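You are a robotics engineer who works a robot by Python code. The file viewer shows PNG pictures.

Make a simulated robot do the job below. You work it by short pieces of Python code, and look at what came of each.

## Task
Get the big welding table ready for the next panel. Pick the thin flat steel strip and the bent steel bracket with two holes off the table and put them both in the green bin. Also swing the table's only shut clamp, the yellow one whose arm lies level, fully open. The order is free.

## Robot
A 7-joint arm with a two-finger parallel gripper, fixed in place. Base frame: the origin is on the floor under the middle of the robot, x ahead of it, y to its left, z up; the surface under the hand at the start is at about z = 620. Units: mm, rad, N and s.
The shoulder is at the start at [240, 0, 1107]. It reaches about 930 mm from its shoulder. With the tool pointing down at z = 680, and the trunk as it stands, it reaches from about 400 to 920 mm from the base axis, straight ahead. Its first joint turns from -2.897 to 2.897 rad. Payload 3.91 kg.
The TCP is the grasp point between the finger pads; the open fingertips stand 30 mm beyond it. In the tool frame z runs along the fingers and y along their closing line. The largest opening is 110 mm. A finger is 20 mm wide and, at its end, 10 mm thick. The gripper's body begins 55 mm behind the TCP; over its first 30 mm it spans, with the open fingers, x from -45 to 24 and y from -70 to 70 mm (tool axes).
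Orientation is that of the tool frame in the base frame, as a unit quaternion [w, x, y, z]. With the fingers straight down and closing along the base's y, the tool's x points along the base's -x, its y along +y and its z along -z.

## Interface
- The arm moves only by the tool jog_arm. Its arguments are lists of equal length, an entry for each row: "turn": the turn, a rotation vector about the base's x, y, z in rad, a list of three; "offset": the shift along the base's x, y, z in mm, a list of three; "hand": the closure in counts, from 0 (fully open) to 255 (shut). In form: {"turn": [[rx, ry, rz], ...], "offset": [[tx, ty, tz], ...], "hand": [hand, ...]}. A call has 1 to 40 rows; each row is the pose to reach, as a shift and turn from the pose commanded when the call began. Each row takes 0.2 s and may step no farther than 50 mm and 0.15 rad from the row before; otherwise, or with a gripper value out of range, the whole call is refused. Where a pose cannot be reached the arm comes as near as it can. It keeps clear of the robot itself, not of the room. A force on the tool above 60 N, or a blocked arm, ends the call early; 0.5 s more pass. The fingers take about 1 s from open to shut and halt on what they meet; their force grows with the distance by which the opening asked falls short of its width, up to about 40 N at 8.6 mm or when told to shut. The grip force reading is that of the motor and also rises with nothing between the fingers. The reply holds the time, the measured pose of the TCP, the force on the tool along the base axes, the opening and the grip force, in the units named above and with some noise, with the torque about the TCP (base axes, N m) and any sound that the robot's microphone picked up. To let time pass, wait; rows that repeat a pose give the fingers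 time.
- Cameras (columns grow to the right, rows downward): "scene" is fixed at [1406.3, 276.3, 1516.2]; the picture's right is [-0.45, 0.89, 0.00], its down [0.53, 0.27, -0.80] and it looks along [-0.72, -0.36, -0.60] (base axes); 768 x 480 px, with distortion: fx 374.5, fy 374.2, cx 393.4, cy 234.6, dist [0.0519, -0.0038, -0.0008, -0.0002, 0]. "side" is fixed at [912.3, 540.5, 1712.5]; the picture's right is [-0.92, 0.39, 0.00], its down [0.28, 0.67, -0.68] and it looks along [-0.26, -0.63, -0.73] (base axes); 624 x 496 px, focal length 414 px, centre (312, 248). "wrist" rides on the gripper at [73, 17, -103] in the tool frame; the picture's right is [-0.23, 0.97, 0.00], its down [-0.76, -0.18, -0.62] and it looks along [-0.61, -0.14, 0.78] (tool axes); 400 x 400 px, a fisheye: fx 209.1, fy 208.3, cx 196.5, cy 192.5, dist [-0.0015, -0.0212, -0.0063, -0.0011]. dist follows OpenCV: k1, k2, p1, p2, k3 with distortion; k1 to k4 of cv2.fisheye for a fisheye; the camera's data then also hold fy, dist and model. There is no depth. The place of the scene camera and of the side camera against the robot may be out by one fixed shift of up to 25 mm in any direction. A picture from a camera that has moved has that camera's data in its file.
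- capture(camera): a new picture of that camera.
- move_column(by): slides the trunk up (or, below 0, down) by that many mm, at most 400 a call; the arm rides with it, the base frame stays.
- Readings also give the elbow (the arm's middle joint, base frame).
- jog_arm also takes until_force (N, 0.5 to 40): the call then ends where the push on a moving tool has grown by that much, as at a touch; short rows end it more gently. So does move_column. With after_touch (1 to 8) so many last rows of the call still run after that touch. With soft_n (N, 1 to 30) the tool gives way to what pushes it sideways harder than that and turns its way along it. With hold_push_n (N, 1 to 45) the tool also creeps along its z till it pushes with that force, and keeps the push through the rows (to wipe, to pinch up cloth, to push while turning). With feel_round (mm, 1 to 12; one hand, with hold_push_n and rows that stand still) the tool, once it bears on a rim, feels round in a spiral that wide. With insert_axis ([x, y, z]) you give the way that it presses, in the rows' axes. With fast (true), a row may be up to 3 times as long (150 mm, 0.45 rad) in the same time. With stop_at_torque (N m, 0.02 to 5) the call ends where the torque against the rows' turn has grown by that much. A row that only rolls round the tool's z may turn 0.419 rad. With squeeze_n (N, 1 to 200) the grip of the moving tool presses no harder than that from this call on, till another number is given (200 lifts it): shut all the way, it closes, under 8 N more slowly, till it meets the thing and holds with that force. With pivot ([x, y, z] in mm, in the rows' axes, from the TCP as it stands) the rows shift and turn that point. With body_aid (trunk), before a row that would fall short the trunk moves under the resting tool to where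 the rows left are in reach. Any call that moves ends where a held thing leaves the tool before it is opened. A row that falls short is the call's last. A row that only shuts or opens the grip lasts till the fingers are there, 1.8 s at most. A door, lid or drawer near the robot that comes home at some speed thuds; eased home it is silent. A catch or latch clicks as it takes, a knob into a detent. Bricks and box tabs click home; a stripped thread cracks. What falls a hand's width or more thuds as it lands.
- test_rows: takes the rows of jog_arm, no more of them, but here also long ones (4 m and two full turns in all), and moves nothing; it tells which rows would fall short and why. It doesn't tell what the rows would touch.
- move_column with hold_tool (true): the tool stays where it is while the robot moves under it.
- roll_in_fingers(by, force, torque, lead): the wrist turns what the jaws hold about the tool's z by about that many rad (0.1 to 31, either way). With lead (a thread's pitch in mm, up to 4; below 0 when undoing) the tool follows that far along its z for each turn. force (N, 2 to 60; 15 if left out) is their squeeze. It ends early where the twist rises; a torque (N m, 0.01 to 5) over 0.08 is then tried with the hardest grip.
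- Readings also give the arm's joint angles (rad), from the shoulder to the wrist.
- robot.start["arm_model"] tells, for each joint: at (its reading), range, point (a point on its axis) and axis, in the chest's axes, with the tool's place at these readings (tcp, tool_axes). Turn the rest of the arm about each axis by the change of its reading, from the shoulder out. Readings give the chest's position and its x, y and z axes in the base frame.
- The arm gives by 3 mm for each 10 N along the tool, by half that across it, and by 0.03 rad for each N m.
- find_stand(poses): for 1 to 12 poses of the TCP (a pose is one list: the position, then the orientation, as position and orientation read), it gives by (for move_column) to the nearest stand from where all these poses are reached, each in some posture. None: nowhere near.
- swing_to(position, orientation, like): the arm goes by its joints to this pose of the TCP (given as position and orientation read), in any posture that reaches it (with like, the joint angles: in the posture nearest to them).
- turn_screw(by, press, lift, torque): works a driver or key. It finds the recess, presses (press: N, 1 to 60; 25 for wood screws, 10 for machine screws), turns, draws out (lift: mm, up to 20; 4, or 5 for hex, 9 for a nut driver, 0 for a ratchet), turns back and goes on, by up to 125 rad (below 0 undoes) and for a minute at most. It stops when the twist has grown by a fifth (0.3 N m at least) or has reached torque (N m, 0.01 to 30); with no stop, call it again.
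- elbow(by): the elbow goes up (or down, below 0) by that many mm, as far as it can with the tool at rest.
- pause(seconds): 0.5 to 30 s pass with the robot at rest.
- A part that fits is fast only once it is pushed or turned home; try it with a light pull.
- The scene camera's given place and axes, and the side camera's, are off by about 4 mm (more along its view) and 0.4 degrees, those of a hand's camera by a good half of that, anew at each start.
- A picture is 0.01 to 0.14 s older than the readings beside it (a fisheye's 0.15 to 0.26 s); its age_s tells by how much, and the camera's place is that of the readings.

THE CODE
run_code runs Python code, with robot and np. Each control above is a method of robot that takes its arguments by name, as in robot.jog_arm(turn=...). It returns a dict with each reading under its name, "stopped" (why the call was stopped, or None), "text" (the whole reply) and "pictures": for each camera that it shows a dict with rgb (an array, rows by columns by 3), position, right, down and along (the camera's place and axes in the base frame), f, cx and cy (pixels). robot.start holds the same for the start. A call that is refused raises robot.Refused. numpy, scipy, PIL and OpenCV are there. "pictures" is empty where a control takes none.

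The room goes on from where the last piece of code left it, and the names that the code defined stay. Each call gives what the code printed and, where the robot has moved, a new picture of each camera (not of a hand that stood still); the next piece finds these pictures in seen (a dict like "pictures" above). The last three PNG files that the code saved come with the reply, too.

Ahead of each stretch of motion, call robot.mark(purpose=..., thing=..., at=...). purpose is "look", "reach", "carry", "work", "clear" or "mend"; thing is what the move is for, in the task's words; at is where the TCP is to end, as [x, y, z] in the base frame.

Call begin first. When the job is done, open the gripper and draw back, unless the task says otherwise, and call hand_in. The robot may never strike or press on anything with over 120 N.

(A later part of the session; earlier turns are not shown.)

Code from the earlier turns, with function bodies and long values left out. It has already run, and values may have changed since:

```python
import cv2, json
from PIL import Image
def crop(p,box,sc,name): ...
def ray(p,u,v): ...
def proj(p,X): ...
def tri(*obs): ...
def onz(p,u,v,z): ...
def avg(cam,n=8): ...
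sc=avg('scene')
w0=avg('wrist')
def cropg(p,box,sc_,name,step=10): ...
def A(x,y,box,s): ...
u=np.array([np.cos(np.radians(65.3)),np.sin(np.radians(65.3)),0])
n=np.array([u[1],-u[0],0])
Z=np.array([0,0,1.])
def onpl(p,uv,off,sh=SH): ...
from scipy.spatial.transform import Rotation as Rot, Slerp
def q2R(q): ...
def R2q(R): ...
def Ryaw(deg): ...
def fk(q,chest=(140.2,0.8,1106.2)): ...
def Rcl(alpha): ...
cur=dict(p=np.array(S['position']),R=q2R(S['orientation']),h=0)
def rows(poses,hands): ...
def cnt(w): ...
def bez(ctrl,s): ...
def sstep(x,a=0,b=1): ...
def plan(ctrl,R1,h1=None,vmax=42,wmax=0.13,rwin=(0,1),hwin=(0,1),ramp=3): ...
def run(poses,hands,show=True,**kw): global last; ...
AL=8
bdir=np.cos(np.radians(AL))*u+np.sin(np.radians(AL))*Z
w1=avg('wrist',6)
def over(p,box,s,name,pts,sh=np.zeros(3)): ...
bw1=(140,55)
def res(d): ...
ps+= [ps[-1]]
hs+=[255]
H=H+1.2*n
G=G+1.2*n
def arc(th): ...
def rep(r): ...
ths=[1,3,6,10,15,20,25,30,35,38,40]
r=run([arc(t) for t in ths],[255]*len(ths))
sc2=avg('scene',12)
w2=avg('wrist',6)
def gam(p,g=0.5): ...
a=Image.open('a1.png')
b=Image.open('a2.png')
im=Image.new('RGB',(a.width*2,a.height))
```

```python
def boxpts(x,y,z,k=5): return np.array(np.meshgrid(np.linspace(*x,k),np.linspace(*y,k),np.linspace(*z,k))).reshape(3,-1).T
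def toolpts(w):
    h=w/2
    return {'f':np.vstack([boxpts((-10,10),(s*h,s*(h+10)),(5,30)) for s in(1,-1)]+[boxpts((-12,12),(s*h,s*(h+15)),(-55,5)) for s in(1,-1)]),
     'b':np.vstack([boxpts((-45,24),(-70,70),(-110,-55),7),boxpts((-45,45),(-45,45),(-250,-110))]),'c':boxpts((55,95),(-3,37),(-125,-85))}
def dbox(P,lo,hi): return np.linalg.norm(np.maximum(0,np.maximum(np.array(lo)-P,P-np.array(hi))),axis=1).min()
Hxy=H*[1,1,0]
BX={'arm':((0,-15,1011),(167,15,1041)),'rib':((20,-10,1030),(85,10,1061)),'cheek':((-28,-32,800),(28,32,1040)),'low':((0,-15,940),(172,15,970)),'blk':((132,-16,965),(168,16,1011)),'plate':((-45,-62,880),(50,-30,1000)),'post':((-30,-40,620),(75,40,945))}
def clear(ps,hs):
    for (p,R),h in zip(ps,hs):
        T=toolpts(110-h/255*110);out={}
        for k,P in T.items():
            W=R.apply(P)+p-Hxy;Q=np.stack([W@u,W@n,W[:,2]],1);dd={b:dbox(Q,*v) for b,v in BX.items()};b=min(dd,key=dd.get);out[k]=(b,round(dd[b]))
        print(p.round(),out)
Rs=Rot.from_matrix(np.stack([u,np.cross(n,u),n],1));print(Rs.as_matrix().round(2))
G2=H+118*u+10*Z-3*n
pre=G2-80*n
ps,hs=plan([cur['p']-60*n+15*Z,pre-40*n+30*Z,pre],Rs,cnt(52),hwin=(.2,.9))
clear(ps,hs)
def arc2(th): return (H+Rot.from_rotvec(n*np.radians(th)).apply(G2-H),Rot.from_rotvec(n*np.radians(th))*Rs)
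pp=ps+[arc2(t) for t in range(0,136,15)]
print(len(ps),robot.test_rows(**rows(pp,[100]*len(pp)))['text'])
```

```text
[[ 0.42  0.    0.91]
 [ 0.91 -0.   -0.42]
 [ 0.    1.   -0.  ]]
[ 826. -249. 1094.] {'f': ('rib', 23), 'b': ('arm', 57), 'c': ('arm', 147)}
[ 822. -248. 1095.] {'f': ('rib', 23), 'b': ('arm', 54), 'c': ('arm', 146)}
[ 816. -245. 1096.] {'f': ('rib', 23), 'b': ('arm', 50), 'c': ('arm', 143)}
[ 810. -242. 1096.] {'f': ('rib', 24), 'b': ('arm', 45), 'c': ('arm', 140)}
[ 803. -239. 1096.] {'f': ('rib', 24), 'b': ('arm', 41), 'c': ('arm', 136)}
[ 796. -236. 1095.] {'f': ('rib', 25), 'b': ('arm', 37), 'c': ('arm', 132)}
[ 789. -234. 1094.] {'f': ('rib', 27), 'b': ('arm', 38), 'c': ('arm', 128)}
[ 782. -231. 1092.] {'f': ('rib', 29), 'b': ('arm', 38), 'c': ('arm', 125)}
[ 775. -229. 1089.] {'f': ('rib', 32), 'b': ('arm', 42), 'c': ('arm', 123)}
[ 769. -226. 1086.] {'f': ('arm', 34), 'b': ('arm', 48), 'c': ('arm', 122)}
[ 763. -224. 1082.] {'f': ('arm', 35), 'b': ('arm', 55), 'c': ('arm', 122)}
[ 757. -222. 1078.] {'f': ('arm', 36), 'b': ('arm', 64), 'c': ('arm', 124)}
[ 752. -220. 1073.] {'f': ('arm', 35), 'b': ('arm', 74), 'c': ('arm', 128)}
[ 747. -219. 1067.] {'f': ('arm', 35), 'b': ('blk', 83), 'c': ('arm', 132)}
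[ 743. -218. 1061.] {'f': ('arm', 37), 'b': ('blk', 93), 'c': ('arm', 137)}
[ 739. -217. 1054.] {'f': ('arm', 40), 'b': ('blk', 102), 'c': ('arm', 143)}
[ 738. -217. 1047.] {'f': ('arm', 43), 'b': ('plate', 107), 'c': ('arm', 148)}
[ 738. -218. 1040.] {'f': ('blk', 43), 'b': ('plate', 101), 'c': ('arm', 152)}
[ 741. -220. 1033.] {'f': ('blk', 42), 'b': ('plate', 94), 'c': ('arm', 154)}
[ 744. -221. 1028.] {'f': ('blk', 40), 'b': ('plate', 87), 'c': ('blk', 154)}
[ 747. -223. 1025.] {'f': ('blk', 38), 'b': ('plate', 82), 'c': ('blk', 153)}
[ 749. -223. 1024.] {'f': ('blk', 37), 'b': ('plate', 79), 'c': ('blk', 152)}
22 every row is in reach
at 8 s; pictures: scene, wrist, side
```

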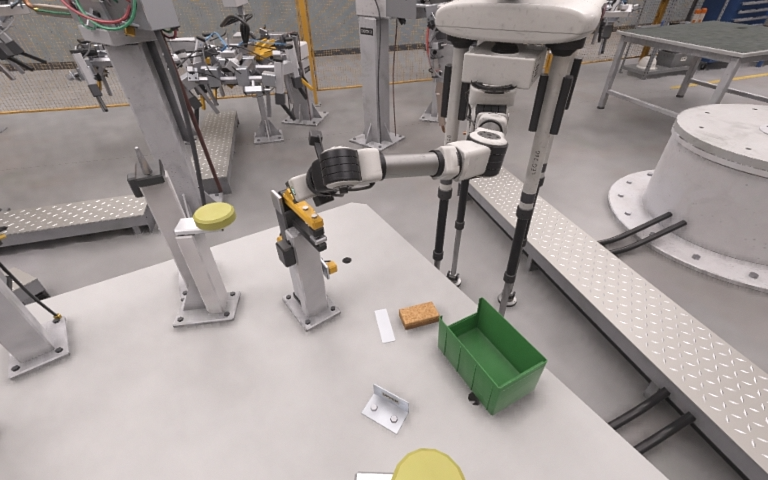

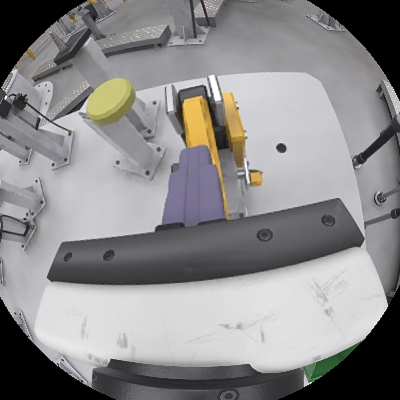

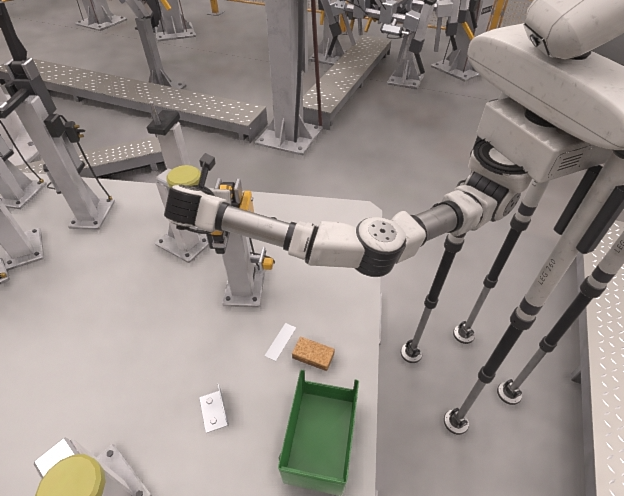

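```python
robot.mark(purpose='mend',thing='the yellow clamp arm, gripped anew from the side after it slipped',at=G2.round(1).tolist())
r=run(ps,hs)
w3=avg('wrist',6)
over(gam(w3,.7),(120,70,300,230),6,'a.png',[Hxy+u*a+Z*z-15*n for a in (40,60,80,100,120,140,160) for z in (970,1011,1035)])
```

```text
t: 12.8
position: [748.2, -222.4, 1021.4]
orientation: [0.594, 0.596, 0.383, 0.382]
wrist_force: [-0.1, 0.2, 0.2]
torque: [0.0, 0.02, 0.03]
gripper_width: 51.9
grip_force: 0.1
joint angles: [-0.812, 1.045, 1.606, 2.295, 0.229, -1.028, 0.37]
elbow: [479.0, 200.6, 925.2]
joints allow a turn about the tool's z of: [3.84, -4.538]
trunk travel left (down, up): [-622.0, 61.0]
chest position: [139.8, 0.3, 1106.1]
chest axes: [[1.0, 0.0, -0.0001], [0.0, 1.0, 0.0], [0.0001, 0.0, 1.0]] 
stopped: None aim [ 748.7 -223.4 1023.5] rot err [0.002 0.003 0.003]
at 13 s; pictures: scene, wrist, side, a.png
```

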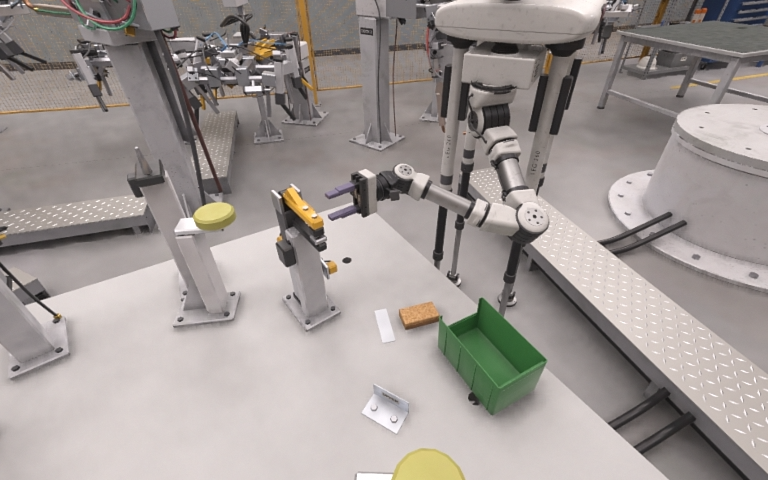

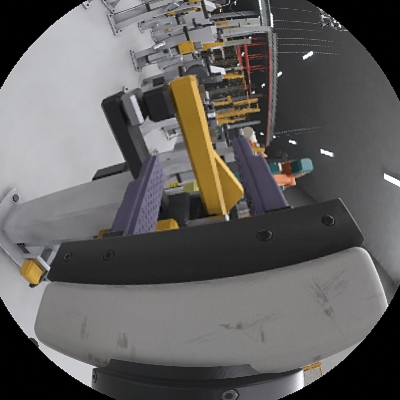

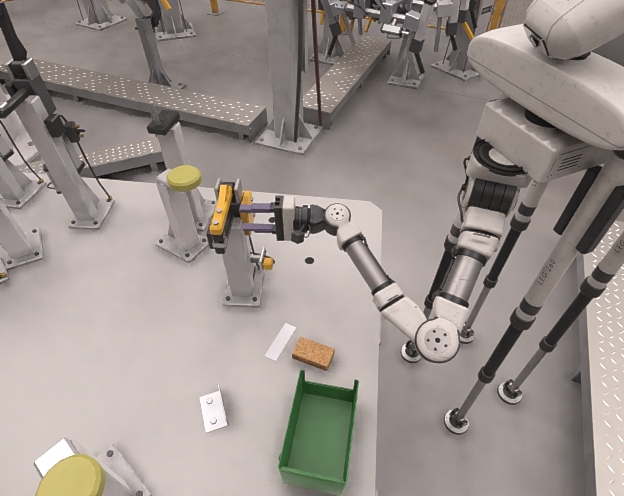

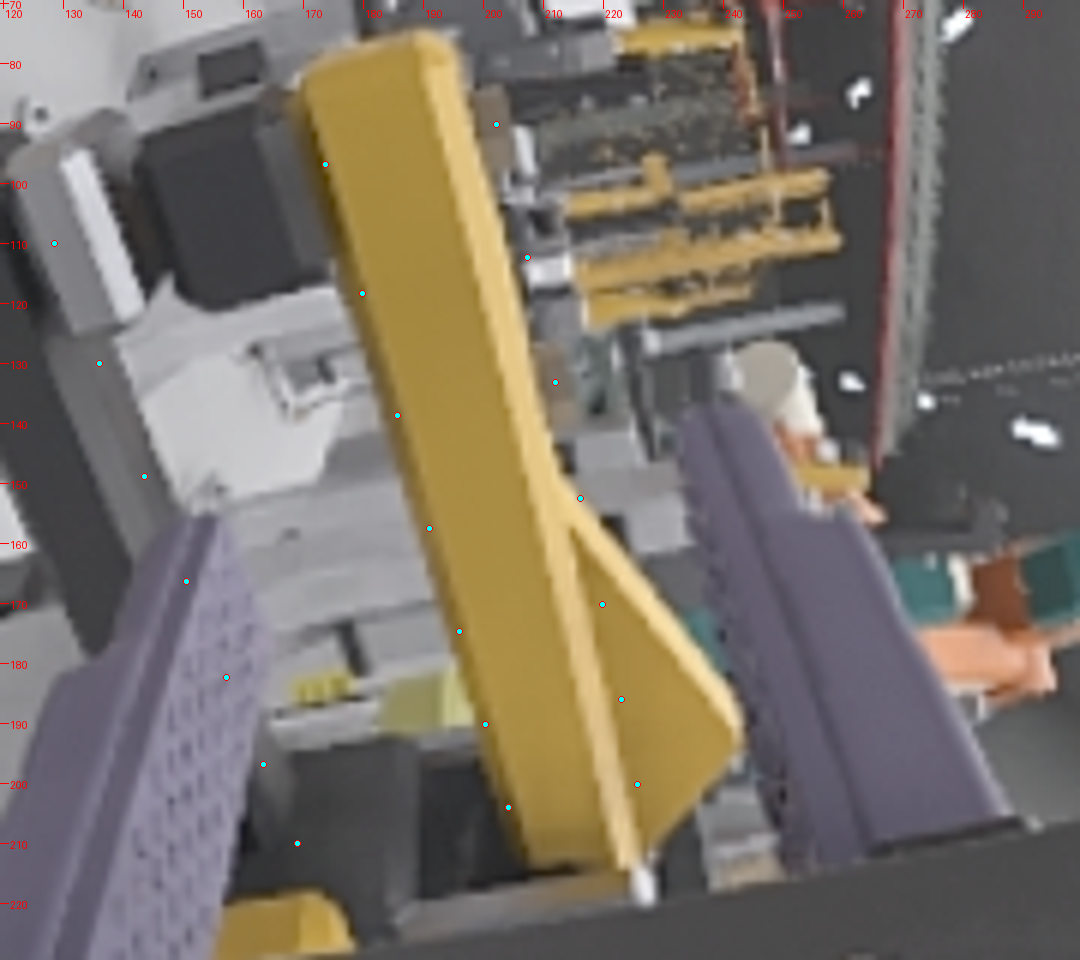

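```python
def onpl2(p,uv,off):
    o,d=ray(p,*uv);t=((Hxy+n*off-o)@n)/(d@n);X=o+d*t;return np.array([(X-Hxy)@u,X[2]]).round(1)
b5=(120,70)
for nm,a,off in [('blk_in',(300,298),-12),('blk_in_low',(200,310),-12),('blk_out',(235,108),-12),('bolt2_in',(495,180),0),('bolt2_out',(490,85),0),('bolt2_top',(510,130),0),('bolt1_out',(548,342),0),('bolt1_in',(560,430),0),('armbot',(385,415),-13),('armtop',(520,320),-12),('tip',(360,55),-15),('lowtop',(150,420),10),('lowtop_near',(90,440),-10),('ribtop',(740,715),-8),('ribend',(560,485),-8),('cheek_fb',(400,905),-22),('cheek_ft',(645,865),-22)]:
    print(nm,onpl2(w3,A(*a,b5,6),off))
# cheeks from two wrist views
b6=(150,60)
for nm,a,b in [('Lfront',(207,221),(147,360)),('Rfront',(465,161),(476,286)),('Lback',(228,162),(130,178)),('Rback',(448,108),(428,105))]:
    X,e=tri((w1,*A(*a,bw1,7)),(w2,*A(*b,b6,7)));X2=onz(w2,*A(*b,b6,7),1036);print(nm,((X-Hxy)@u).round(1),((X-Hxy)@n).round(1),X[2],e,((X2-Hxy)@u).round(1),((X2-Hxy)@n).round(1))
```

```text
blk_in [ 140.8 1001.5]
blk_in_low [142.9 986.6]
blk_out [ 170.9 1000.7]
bolt2_in [ 148.8 1032.6]
bolt2_out [ 163.5 1035.1]
bolt2_top [ 156.  1036.4]
bolt1_out [ 121.  1034.9]
bolt1_in [ 105.3 1033.8]
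armbot [ 119.7 1008.9]
armtop [ 129.8 1031.8]
tip [ 174.  1019.6]
lowtop [119.9 965.1]
lowtop_near [126.5 961.7]
ribtop [  46.2 1055.9]
ribend [  99.4 1032.1]
cheek_fb [ 26.3 986.8]
cheek_ft [  26.2 1033.8]
Lfront 20.7 24.6 1036.5 [0.7, 0.7] 20.2 24.1
Rfront 20.3 -27.8 1036.4 [0.0, 0.0] 19.9 -27.7
Lback -19.6 23.5 1038.5 [0.2, 0.2] -22.3 24.3
Rback -20.3 -27.6 1039.0 [0.1, 0.1] -23.5 -27.9
at 13 s; pictures: none, as the robot has not moved
```

```python
H=H+1.5*u-1.5*Z-1.0*n;Hxy=H*[1,1,0]
G2=H+123*u+11.5*Z-6*n
ps,hs=plan([G2-45*n,G2],Rs,cnt(52),vmax=25,ramp=1)
ps+=[ps[-1]];hs+=[255]
r=run(ps,hs);G=G2;rep(r)
```

```text
t: 15.0
position: [820.7, -249.1, 1022.7]
orientation: [0.594, 0.595, 0.383, 0.383]
wrist_force: [0.0, 0.4, 2.9]
torque: [0.06, 0.04, -0.03]
gripper_width: 24.0
grip_force: 39.8
joint angles: [-0.658, 1.086, 1.508, 2.046, 0.204, -0.916, 0.337]
elbow: [514.4, 165.8, 940.0]
joints allow a turn about the tool's z of: [3.84, -4.538]
trunk travel left (down, up): [-622.0, 61.0]
chest position: [140.3, -0.5, 1108.6]
chest axes: [[1.0, 0.0, 0.0002], [0.0, 1.0, -0.0001], [-0.0002, 0.0001, 1.0]] 
stopped: None aim [ 820.4 -249.3 1023.5] rot err [0.001 0.001 0.005]
angle -0.4 r 123.7 F rad,tan,n [ 0.6  2.9 -0.2] Tn 0.04
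at 15 s; pictures: scene, wrist, side
```

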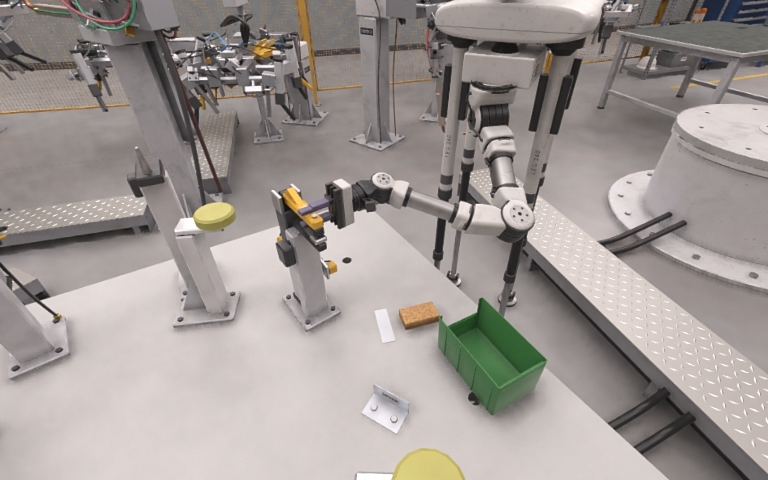

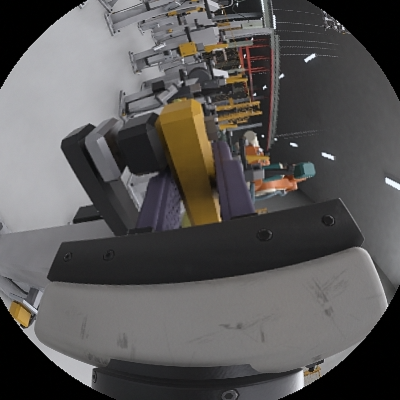

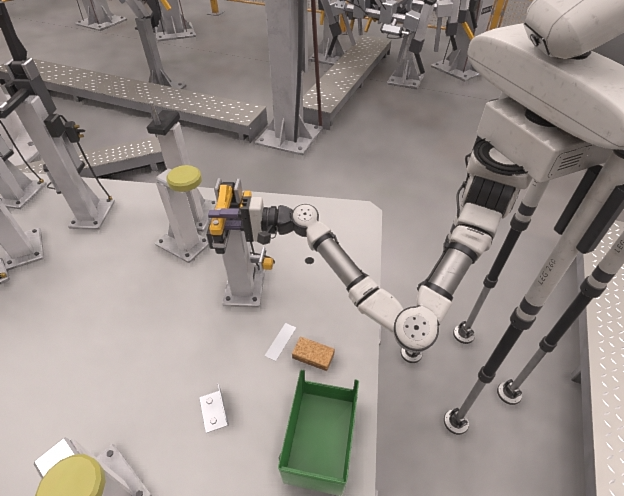

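```python
robot.mark(purpose='work',thing='the yellow clamp arm, swung fully open',at=arc2(105)[0].round(1).tolist())
ths=[1,2,3,4,5,6,7.5,9,11,13,15,17,19,21,23,25]
r=run([arc2(t) for t in ths],[255]*len(ths),until_force=40);rep(r)
```

```text
t: 17.4
position: [820.1, -250.5, 1022.6]
orientation: [0.577, 0.609, 0.361, 0.408]
wrist_force: [4.4, 0.0, -8.4]
torque: [-0.73, 0.04, -0.03]
gripper_width: 25.3
grip_force: 39.5
joint angles: [-0.654, 1.112, 1.524, 2.049, 0.211, -0.937, 0.386]
elbow: [518.4, 167.0, 953.8]
joints allow a turn about the tool's z of: [3.84, -4.712]
trunk travel left (down, up): [-622.0, 60.0]
chest position: [141.3, 1.6, 1107.0]
chest axes: [[1.0, 0.0, -0.0012], [0.0, 1.0, 0.0001], [0.0012, -0.0001, 1.0]]
stopped in row 9: the force on the tool changed by as much as was asked; the commanded pose now lies on the row's line, as far along as the tool got 
stopped: stopped in row 9: the force on the tool changed by as much as was asked; the commanded pose now lies on the row's line, as far along as the tool got aim [ 813.6 -264.2 1074.4] rot err [-0.323  0.149  0.011]
angle -0.4 r 122.2 F rad,tan,n [ 1.1 -8.5  4. ] Tn -0.68
at 17 s; pictures: scene, wrist, side
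```

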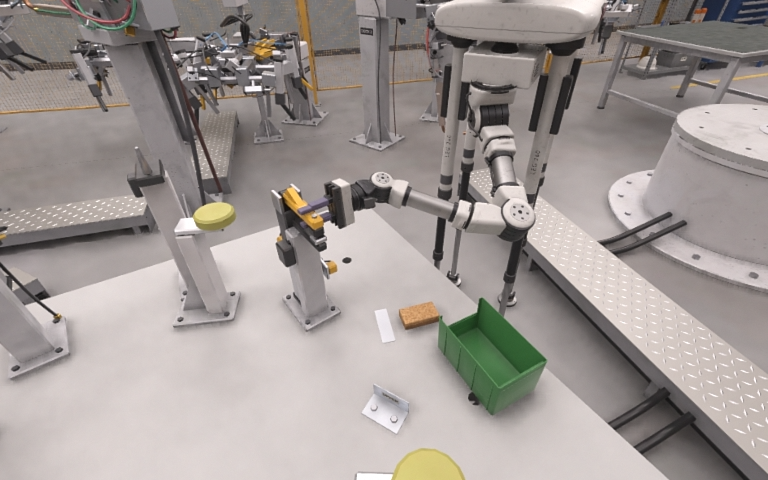

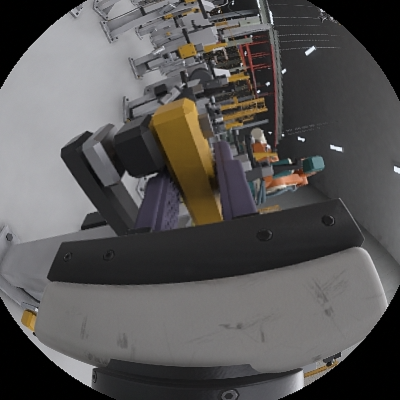

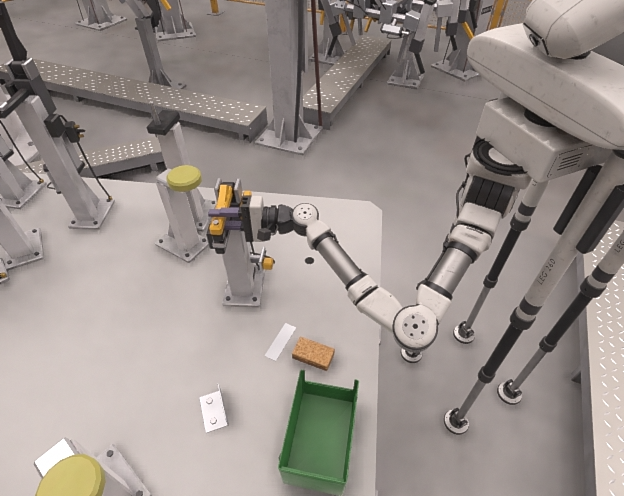

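```python
def resync(r):
    R=q2R(r['orientation']);F=np.array(r['wrist_force']);z=R.apply([0,0,1])
    cur['p']=np.array(r['position'])-(0.15*F+0.15*(F@z)*z)
    cur['R']=Rot.from_rotvec(-0.03*np.array(r['torque']))*R
resync(r);print(cur['p'],(cur['R']*Rs.inv()).as_rotvec()@n*57.3)
p0=cur['p'].copy();log=[]
for i in range(1,7):
    p=p0+Z*1.7*i
    r=run([(p,arc2(3)[1])],[255],show=False)
    wi=robot.capture(camera='wrist')['pictures']['wrist'];log.append((r,wi))
    print(i,r['t'],r['position'],r['wrist_force'],r['torque'],r['gripper_width'],r['stopped'],r.get('sound'))
    if r['stopped'] or abs(r['wrist_force'][2])>36: break
print(r['text'])
```

```text
[ 818.88777098 -250.25323915 1023.86109353] 5.776877835607991
1 17.9 [820.2, -250.0, 1022.7] [2.9, 0.7, -11.8] [-0.44, 0.21, 0.05] 24.4 None None
2 18.3 [820.2, -250.0, 1022.8] [1.9, 0.5, -17.1] [-0.45, 0.17, 0.01] 24.5 None None
3 18.7 [820.2, -250.0, 1022.9] [2.2, 1.0, -22.9] [-0.52, 0.16, 0.03] 24.5 None None
4 19.1 [820.2, -250.0, 1023.0] [3.1, 3.1, -27.0] [-0.52, 0.13, -0.05] 24.5 None None
5 19.5 [820.2, -250.0, 1023.1] [2.2, 3.2, -29.2] [-0.55, 0.07, -0.02] 24.4 None None
6 19.8 [820.1, -250.1, 1023.1] [1.7, 3.6, -33.6] [-0.59, 0.0, -0.06] 24.4 None None
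t: 19.8
position: [820.1, -250.1, 1023.1]
orientation: [0.589, 0.602, 0.373, 0.39]
wrist_force: [1.7, 3.6, -33.6]
torque: [-0.59, 0.0, -0.06]
gripper_width: 24.4
grip_force: 40.1
joint angles: [-0.66, 1.096, 1.51, 2.056, 0.197, -0.923, 0.367]
elbow: [515.5, 169.8, 940.1]
joints allow a turn about the tool's z of: [3.84, -4.712]
trunk travel left (down, up): [-622.0, 60.0]
chest position: [142.1, 0.1, 1107.1]
chest axes: [[1.0, 0.0, -0.0031], [0.0, 1.0, 0.0005], [0.0031, -0.0005, 1.0]]
at 20 s; pictures: scene, wrist, side
```

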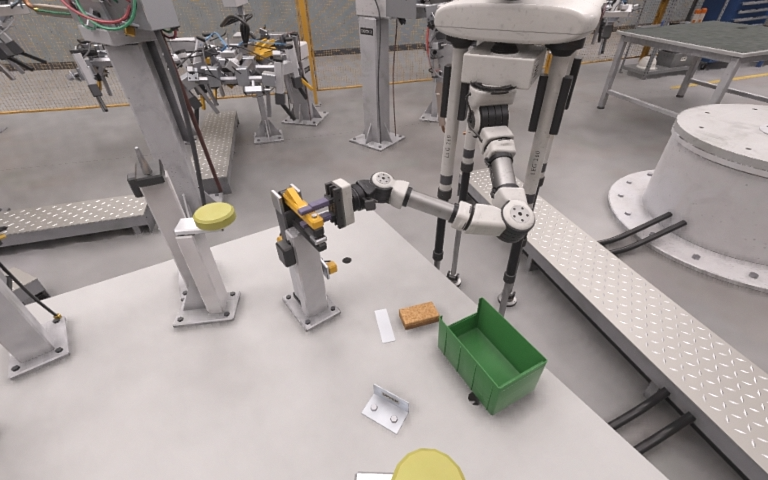

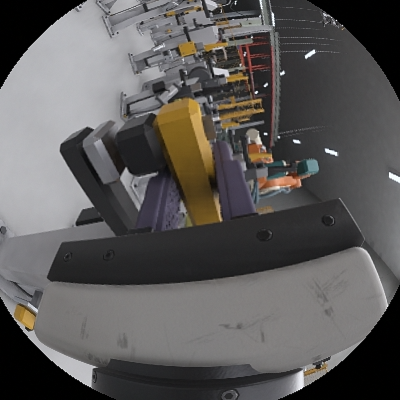

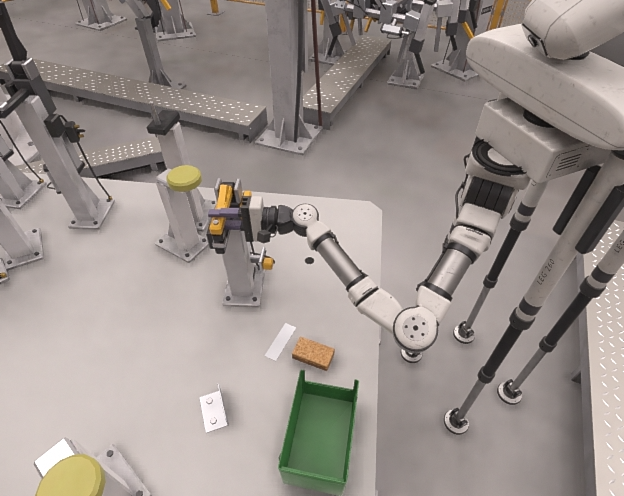

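```python
for i in range(7,14):
    p=p0+Z*1.7*i
    r=run([(p,arc2(3.5)[1])],[255],show=False)
    print(i,r['t'],r['position'],r['wrist_force'],r['torque'],r['gripper_width'],r['stopped'],[k for k in r if 'sound' in k or 'hear' in k])
    if r['stopped'] or np.linalg.norm(r['wrist_force'])>50 or r['position'][2]>1027: break
print(r['text'])
```

```text
7 20.2 [820.1, -250.1, 1023.3] [0.9, 5.5, -37.0] [-0.69, 0.14, -0.12] 24.4 None []
8 20.7 [820.1, -250.1, 1023.4] [-1.9, 6.7, -42.7] [-0.74, 0.01, -0.04] 24.4 None []
9 21.1 [820.1, -250.1, 1023.5] [-1.0, 5.2, -43.1] [-0.77, -0.07, -0.06] 24.4 None []
10 21.5 [820.2, -250.1, 1023.6] [-2.8, 6.8, -47.2] [-0.76, -0.11, 0.04] 24.4 None []
11 21.8 [820.8, -250.7, 1023.3] [-2.3, 5.7, -49.9] [-0.77, -0.11, -0.04] 24.4 None []
t: 21.8
position: [820.8, -250.7, 1023.3]
orientation: [0.587, 0.603, 0.374, 0.389]
wrist_force: [-2.3, 5.7, -49.9]
torque: [-0.77, -0.11, -0.04]
gripper_width: 24.4
grip_force: 39.7
joint angles: [-0.66, 1.101, 1.508, 2.059, 0.187, -0.929, 0.37]
elbow: [518.8, 168.7, 947.3]
joints allow a turn about the tool's z of: [3.84, -6.283]
trunk travel left (down, up): [-622.0, 60.0]
chest position: [141.7, -0.5, 1107.0]
chest axes: [[1.0, 0.0, -0.0042], [0.0, 1.0, 0.0008], [0.0042, -0.0008, 1.0]]
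at 22 s; pictures: scene, wrist, side
```

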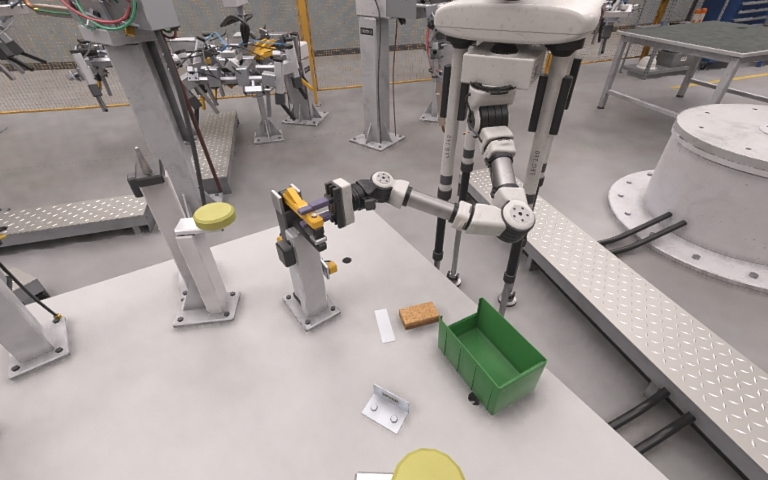

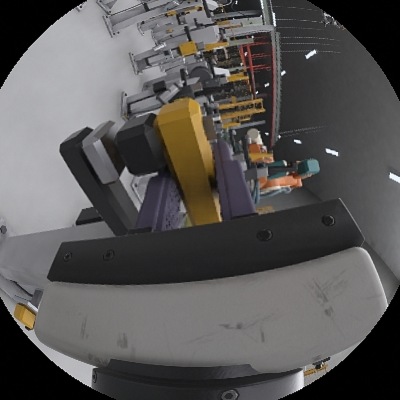

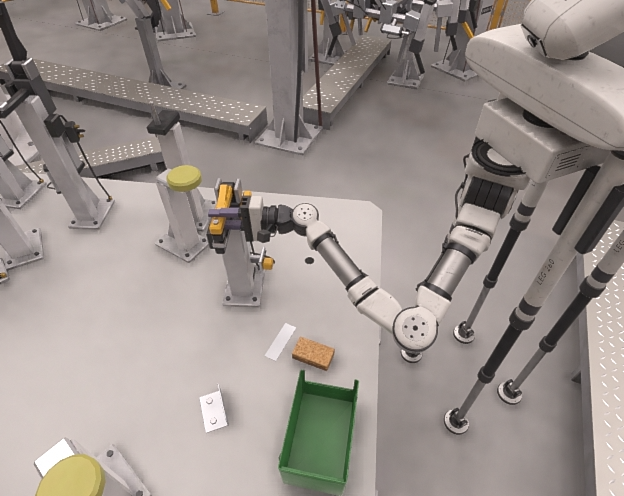

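```python
w4=avg('wrist',6)
cropg(gam(log[0][1],.7),(50,85,230,240),4,'a1.png');cropg(gam(w4,.7),(50,85,230,240),4,'a2.png')
a=Image.open('a1.png');b=Image.open('a2.png');im=Image.new('RGB',(a.width*2,a.height));im.paste(a,(0,0));im.paste(b,(a.width,0));im.save('a.png')
cropg(gam(w1,.8),(0,40,170,280),5,'b.png')
cropg(gam(w3,.8),(0,0,280,300),4,'c.png',20);Image.open('c.png').rotate(90,expand=True).save('c.png')
r=robot.capture(camera='side');print(r['text'])
```

```text
taken
at 22 s; pictures: a.png, b.png, c.png
```

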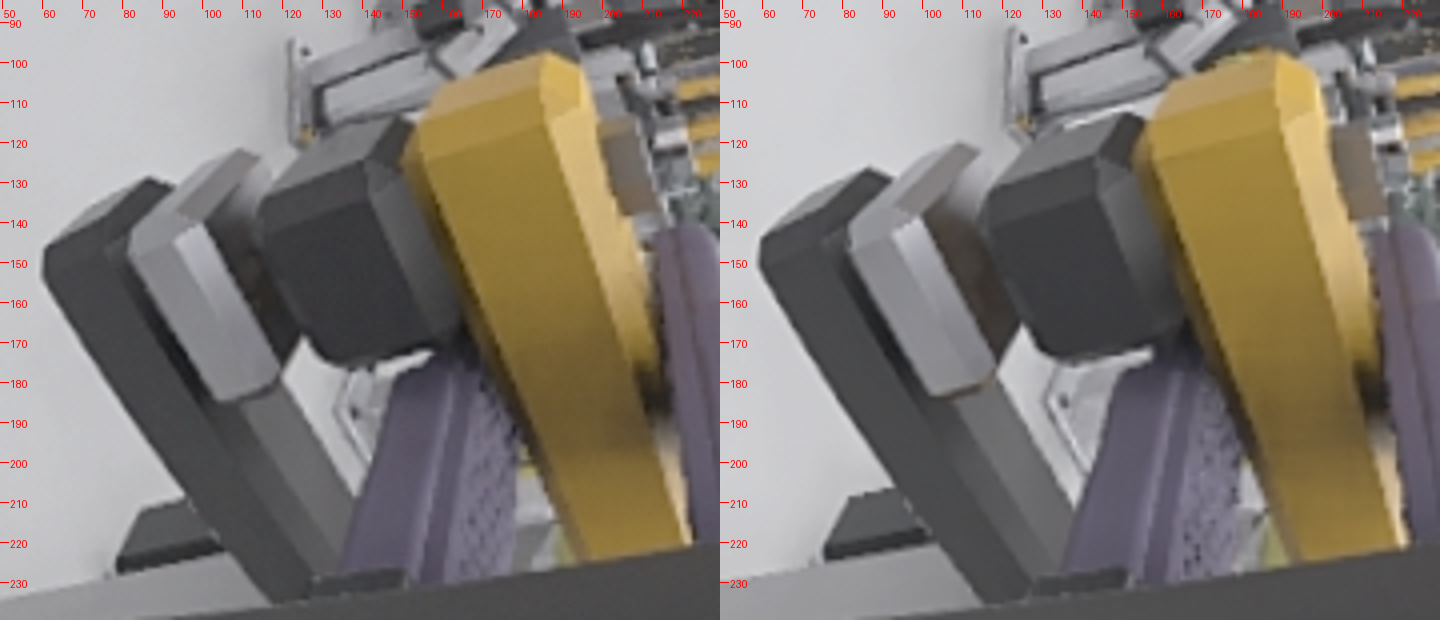

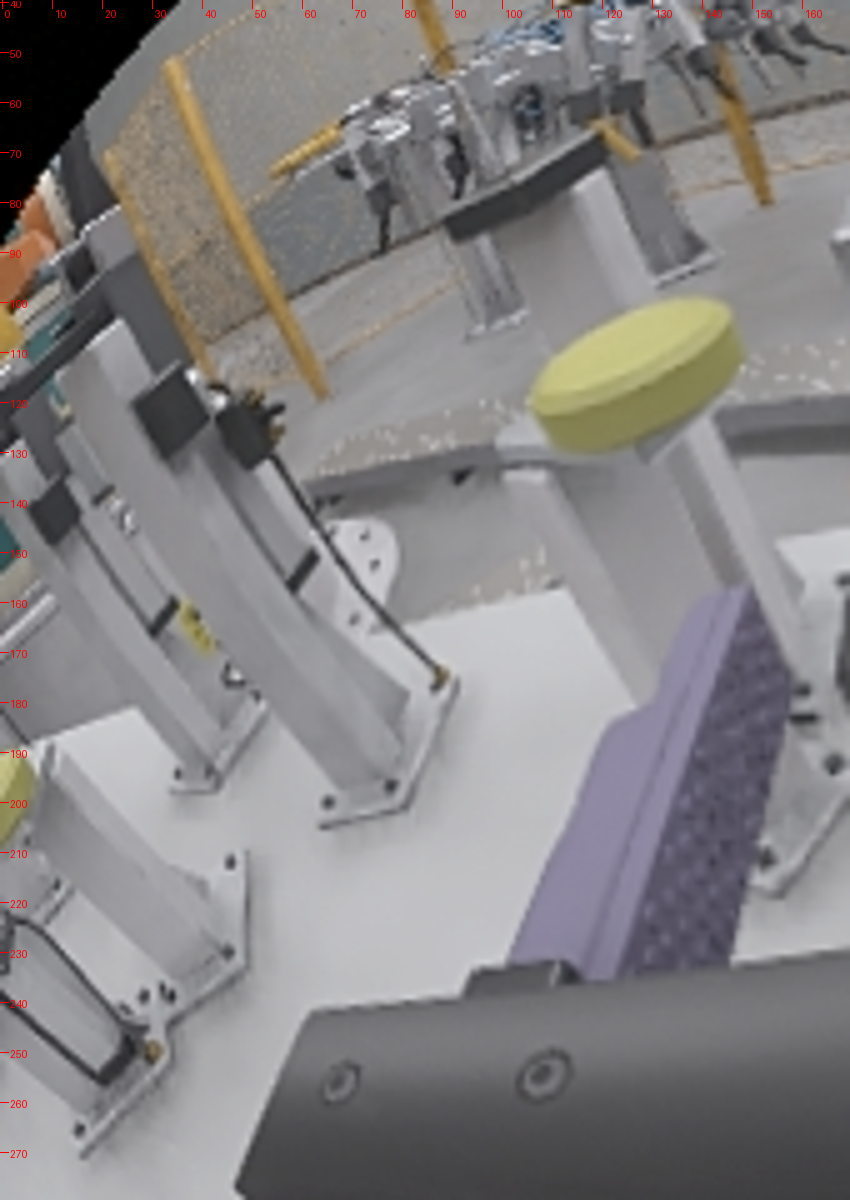

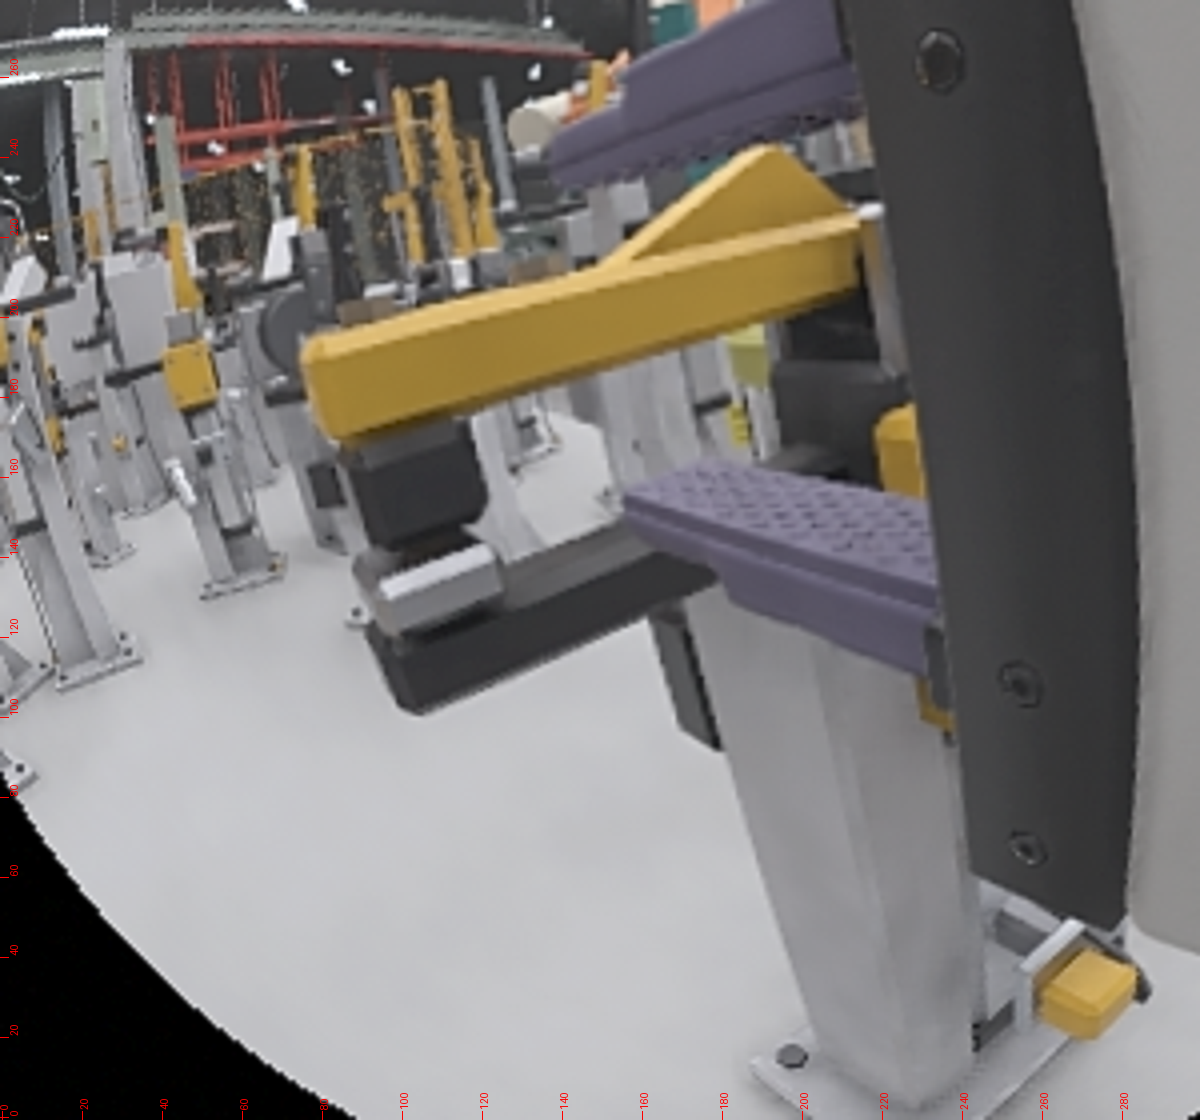

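```python
def rect(p,off,ur=(95,185),zr=(930,1045),s=0.2):
    us=np.arange(ur[0],ur[1],s);zs=np.arange(zr[1],zr[0],-s)
    U,ZZ=np.meshgrid(us,zs);X=Hxy+U.reshape(-1,1)*u+ZZ.reshape(-1,1)*Z+off*n
    uv=proj(p,X).reshape(U.shape+(2,)).astype(np.float32)
    return cv2.remap(p['rgb'],uv[...,0],uv[...,1],cv2.INTER_CUBIC),us,zs
from scipy.signal import find_peaks
ims=[]
for nm,p in [('rest',w3)]+[(str(r_['wrist_force'][2]),w) for r_,w in log]+[('50',w4)]:
    im,us,zs=rect(p,-14);ims.append(im)
    pr=im[:,(us>146)&(us<160)].astype(float).mean(1).sum(1);g=np.abs(np.gradient(pr));pk,_=find_peaks(g,height=3.5,distance=6)
    print(nm,[round(float(zs[k]),1) for k in pk])
Image.fromarray(np.hstack([ims[0],ims[1],ims[-1]])).save('a.png')
```

```text
rest [1040.2, 1039.0, 1036.8, 1034.0, 1031.8, 1030.4, 1027.2, 1013.0, 1011.2, 1009.6, 1008.4, 1003.6, 987.2, 985.0, 982.2, 979.8, 975.2, 973.8, 967.6, 965.6, 962.0, 946.4]
-11.8 [1044.6, 1042.4, 1040.8, 1039.4, 1036.0, 1034.6, 1031.0, 1029.8, 1015.0, 1013.8, 1011.2, 1005.8, 988.2, 983.8, 982.6, 977.2, 969.2, 965.6, 953.6, 952.0, 950.4]
-17.1 [1043.6, 1041.8, 1040.4, 1039.0, 1036.6, 1035.4, 1030.8, 1015.0, 1013.8, 1006.8, 988.2, 984.6, 983.4, 978.0, 970.0, 966.2, 954.2, 952.6, 951.0]
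-22.9 [1044.4, 1042.4, 1040.4, 1039.0, 1037.6, 1035.4, 1030.8, 1016.0, 1014.8, 1006.8, 988.2, 983.4, 970.0, 966.2, 954.2, 952.6, 951.0]
-27.0 [1044.4, 1041.2, 1040.0, 1037.8, 1035.6, 1031.0, 1029.8, 1015.0, 1007.0, 989.8, 988.4, 984.6, 983.4, 970.0, 966.2, 954.2, 952.6, 951.0]
-29.2 [1043.8, 1040.6, 1039.2, 1037.0, 1035.0, 1030.2, 1014.2, 1013.0, 1006.0, 988.8, 987.2, 982.2, 968.6, 964.8, 952.6, 951.0, 949.4]
-33.6 [1043.8, 1040.8, 1039.4, 1037.0, 1035.0, 1030.4, 1029.2, 1014.4, 1013.2, 1006.2, 988.8, 987.4, 983.4, 982.2, 968.6, 964.8, 952.8, 951.2, 949.4]
50 [1044.6, 1042.6, 1041.0, 1037.0, 1035.8, 1032.2, 1016.2, 1008.0, 990.4, 988.2, 984.6, 983.4, 969.6, 966.0, 953.8, 952.2, 950.6]
at 22 s; pictures: a.png
```

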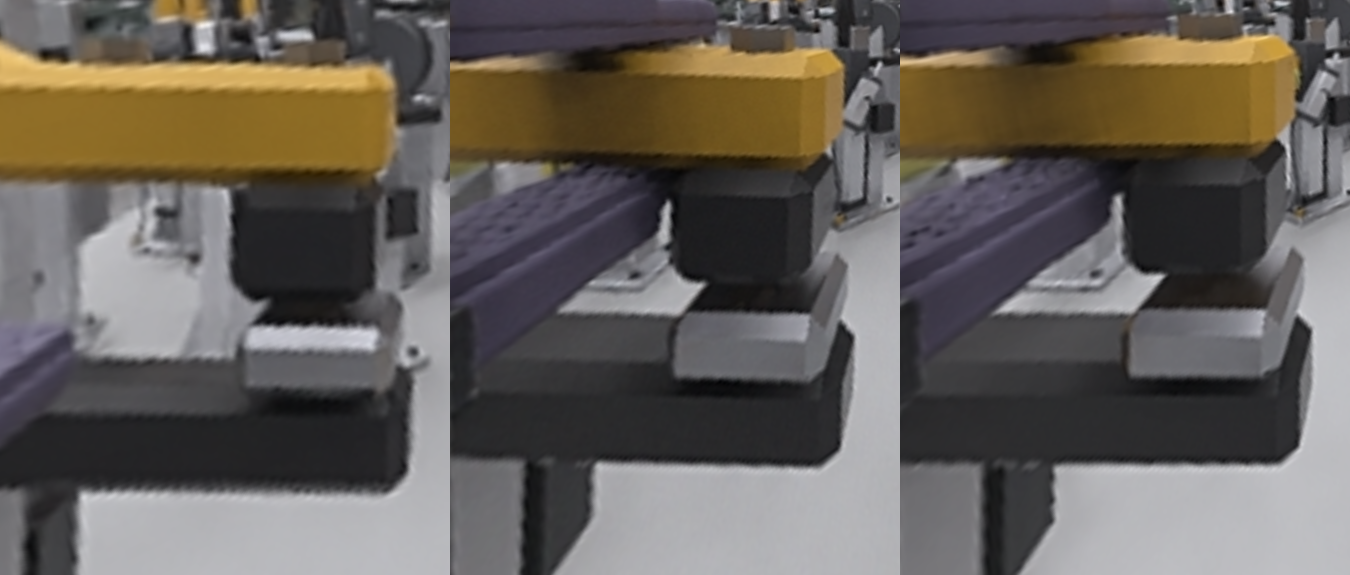

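```python
for i in range(5):
    p=cur['p']+Z*1.2+(0.5*u if i<2 else 0)
    r=run([(p,arc2(4.5)[1])],[255],show=False)
    print(i,r['t'],r['position'],r['wrist_force'],r['torque'],r['gripper_width'],r['stopped'])
    if r['stopped'] or np.linalg.norm(r['wrist_force'])>55.5 or r['position'][2]>1027: break
print(r['text'])
```

```text
0 22.3 [820.8, -250.8, 1023.5] [-4.1, 6.1, -51.5] [-1.03, 0.0, -0.05] 24.5 None
1 22.7 [820.8, -250.8, 1023.6] [-2.7, 3.0, -55.7] [-0.97, -0.12, 0.02] 24.5 None
t: 22.7
position: [820.8, -250.8, 1023.6]
orientation: [0.584, 0.607, 0.37, 0.392]
wrist_force: [-2.7, 3.0, -55.7]
torque: [-0.97, -0.12, 0.02]
gripper_width: 24.5
grip_force: 40.3
joint angles: [-0.66, 1.108, 1.508, 2.061, 0.182, -0.934, 0.379]
elbow: [516.2, 168.4, 949.9]
joints allow a turn about the tool's z of: [3.84, -6.283]
trunk travel left (down, up): [-622.0, 60.0]
chest position: [142.1, -0.7, 1107.0]
chest axes: [[1.0, 0.0, -0.0047], [0.0, 1.0, 0.001], [0.0047, -0.001, 1.0]]
at 23 s; pictures: scene, wrist, side
```

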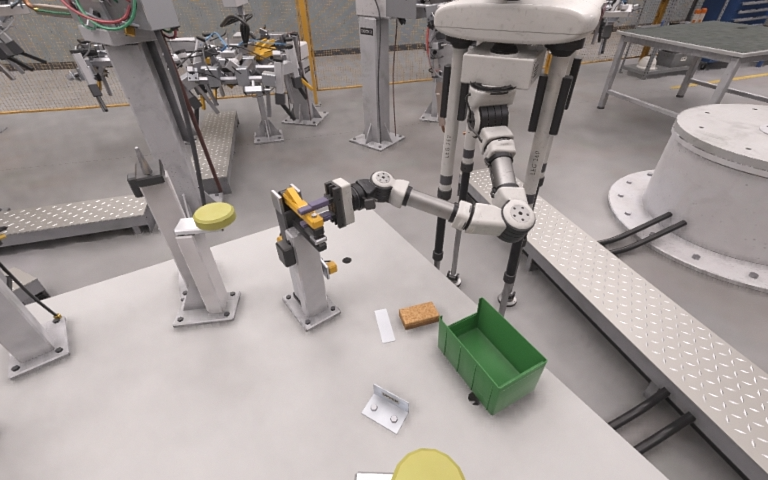

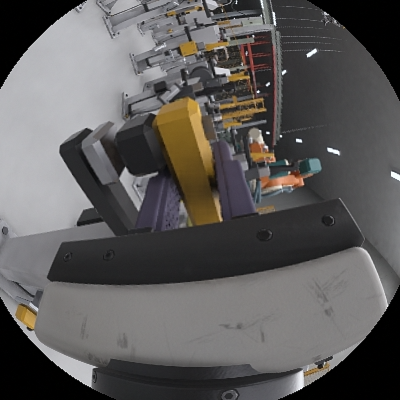

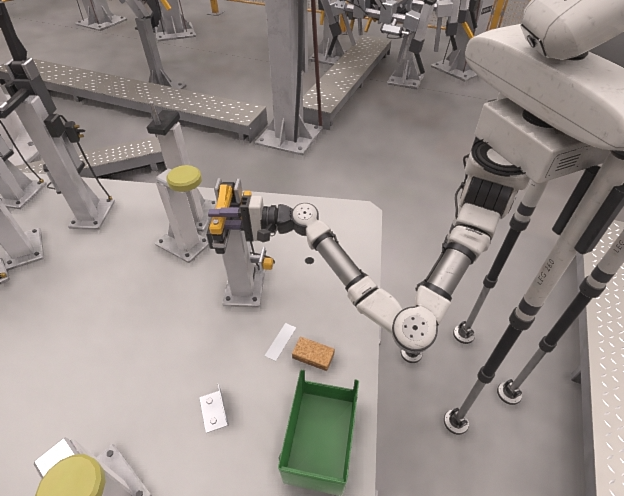

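```python
def gap(p):
    im,us,zs=rect(p,-14)
    pr=im[:,(us>146)&(us<160)].astype(float).mean(1).sum(1);g=np.abs(np.gradient(pr))
    def pk(a,b):
        m=(zs>a)&(zs<b);k=np.where(m)[0][np.argmax(g[m])];sl=slice(k-4,k+5);return (g[sl]*zs[sl]).sum()/g[sl].sum()
    return round(pk(1003,1011)-pk(967.5,972),2)
w5=avg('wrist',4)
r=robot.pause(seconds=3);print(r['text'])
w6=avg('wrist',4)
print([gap(w) for _,w in log],gap(w4),gap(w5),gap(w6))
```

```text
t: 25.7
position: [820.8, -250.8, 1023.8]
orientation: [0.583, 0.607, 0.368, 0.394]
wrist_force: [-4.0, 3.5, -54.4]
mean force: [-3.63, 4.28, -55.14]
torque: [-0.97, -0.1, 0.05]
gripper_width: 24.5
grip_force: 40.3
joint angles: [-0.66, 1.11, 1.508, 2.061, 0.182, -0.934, 0.38]
elbow: [516.2, 168.4, 949.9]
trunk travel left (down, up): [-622.0, 60.0]
chest position: [142.1, -0.8, 1107.0]
chest axes: [[1.0, 0.0, -0.0047], [0.0, 1.0, 0.0011], [0.0047, -0.0011, 1.0]]
[np.float64(36.59), np.float64(36.81), np.float64(36.84), np.float64(36.95), np.float64(37.47), np.float64(37.6)] 38.43 38.24 38.51
at 26 s; pictures: scene, wrist, side
```

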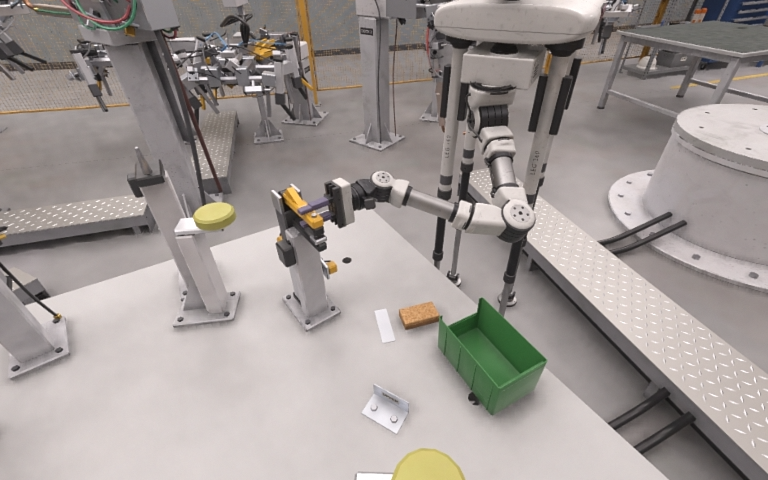

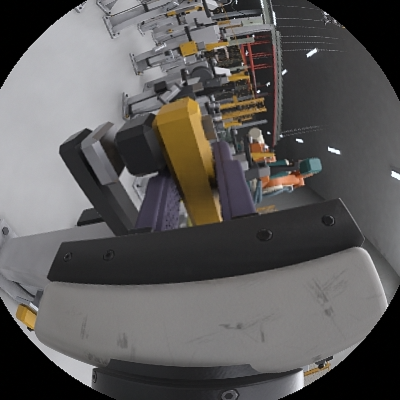

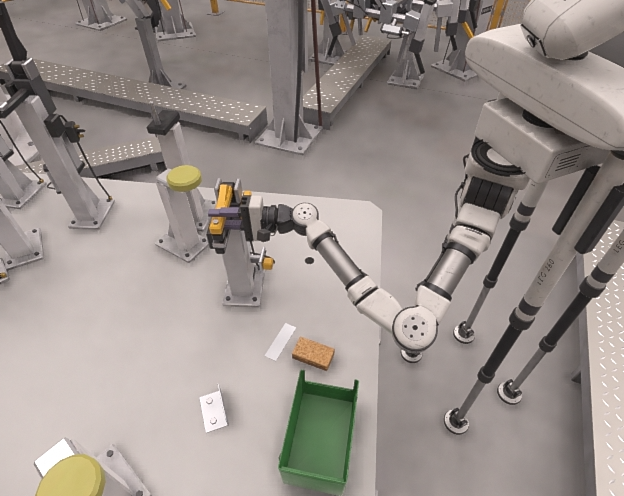

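```python
def edges(p,zlo,zhi,ulist,off=-14):
    im,us,zs=rect(p,off,(60,185));out=[]
    for a in ulist:
        pr=im[:,(us>a-5)&(us<a+5)].astype(float).mean(1).sum(1);g=np.abs(np.gradient(cv2.GaussianBlur(pr[:,None],(1,0),0,sigmaY=3)[:,0]))
        m=(zs>zlo)&(zs<zhi);k=np.where(m)[0][np.argmax(g[m])];sl=slice(k-5,k+6);out.append(round(float((g[sl]*zs[sl]).sum()/g[sl].sum()),2))
    return out
for nm,p in [('12',log[0][1]),('17',log[1][1]),('23',log[2][1]),('34',log[5][1]),('50',w4),('56',w5),('56b',w6)]:
    print(nm,'armbot',edges(p,1003,1011,[80,95,110,125,145,155]),'armtop',edges(p,1027,1034,[85,135,150,160]),'low',edges(p,947,957,[130,145,160]),'pad',edges(p,967.5,972,[150,160]))
a=rect(log[1][1],-14,(60,185))[0];b=rect(w6,-14,(60,185))[0]
Image.fromarray(np.hstack([a,b])).save('a.png')
sc3=avg('scene');sd3=avg('side')
cropg(gam(sc3,.8),(255,165,375,335),6,'b.png');cropg(gam(sd3,.8),(190,165,310,315),6,'c.png')
```

```text
12 armbot [1006.59, 1005.66, 1008.2, 1009.83, 1005.99, 1005.78] armtop [1033.42, 1030.17, 1029.94, 1029.59] low [952.58, 952.19, 951.81] pad [969.36, 969.0]
17 armbot [1010.42, 1007.43, 1008.99, 1009.11, 1010.06, 1006.78] armtop [1029.39, 1030.75, 1030.81, 1030.79] low [952.62, 952.59, 952.59] pad [970.0, 970.01]
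23 armbot [1007.05, 1007.24, 1009.03, 1011.41, 1010.04, 1006.75] armtop [1028.91, 1030.74, 1030.8, 1030.78] low [952.6, 952.57, 952.56] pad [969.98, 969.99]
34 armbot [1007.87, 1011.31, 1011.27, 1011.19, 1011.3, 1006.16] armtop [1029.69, 1030.21, 1030.37, 1030.38] low [951.2, 951.17, 951.15] pad [968.64, 968.6]
50 armbot [1010.51, 1003.24, 1010.25, 1010.52, 1011.01, 1008.03] armtop [1030.48, 1032.06, 1032.25, 1032.36] low [952.22, 952.2, 952.19] pad [969.63, 969.6]
56 armbot [1007.99, 1008.97, 1010.04, 1010.45, 1006.98, 1008.35] armtop [1029.18, 1031.96, 1032.21, 1032.35] low [953.19, 953.19, 953.19] pad [970.18, 970.18]
56b armbot [1004.16, 1009.31, 1010.9, 1010.74, 1007.39, 1008.61] armtop [1029.79, 1032.19, 1032.45, 1032.59] low [953.18, 953.2, 953.19] pad [970.18, 970.24]
at 26 s; pictures: a.png, b.png, c.png
```

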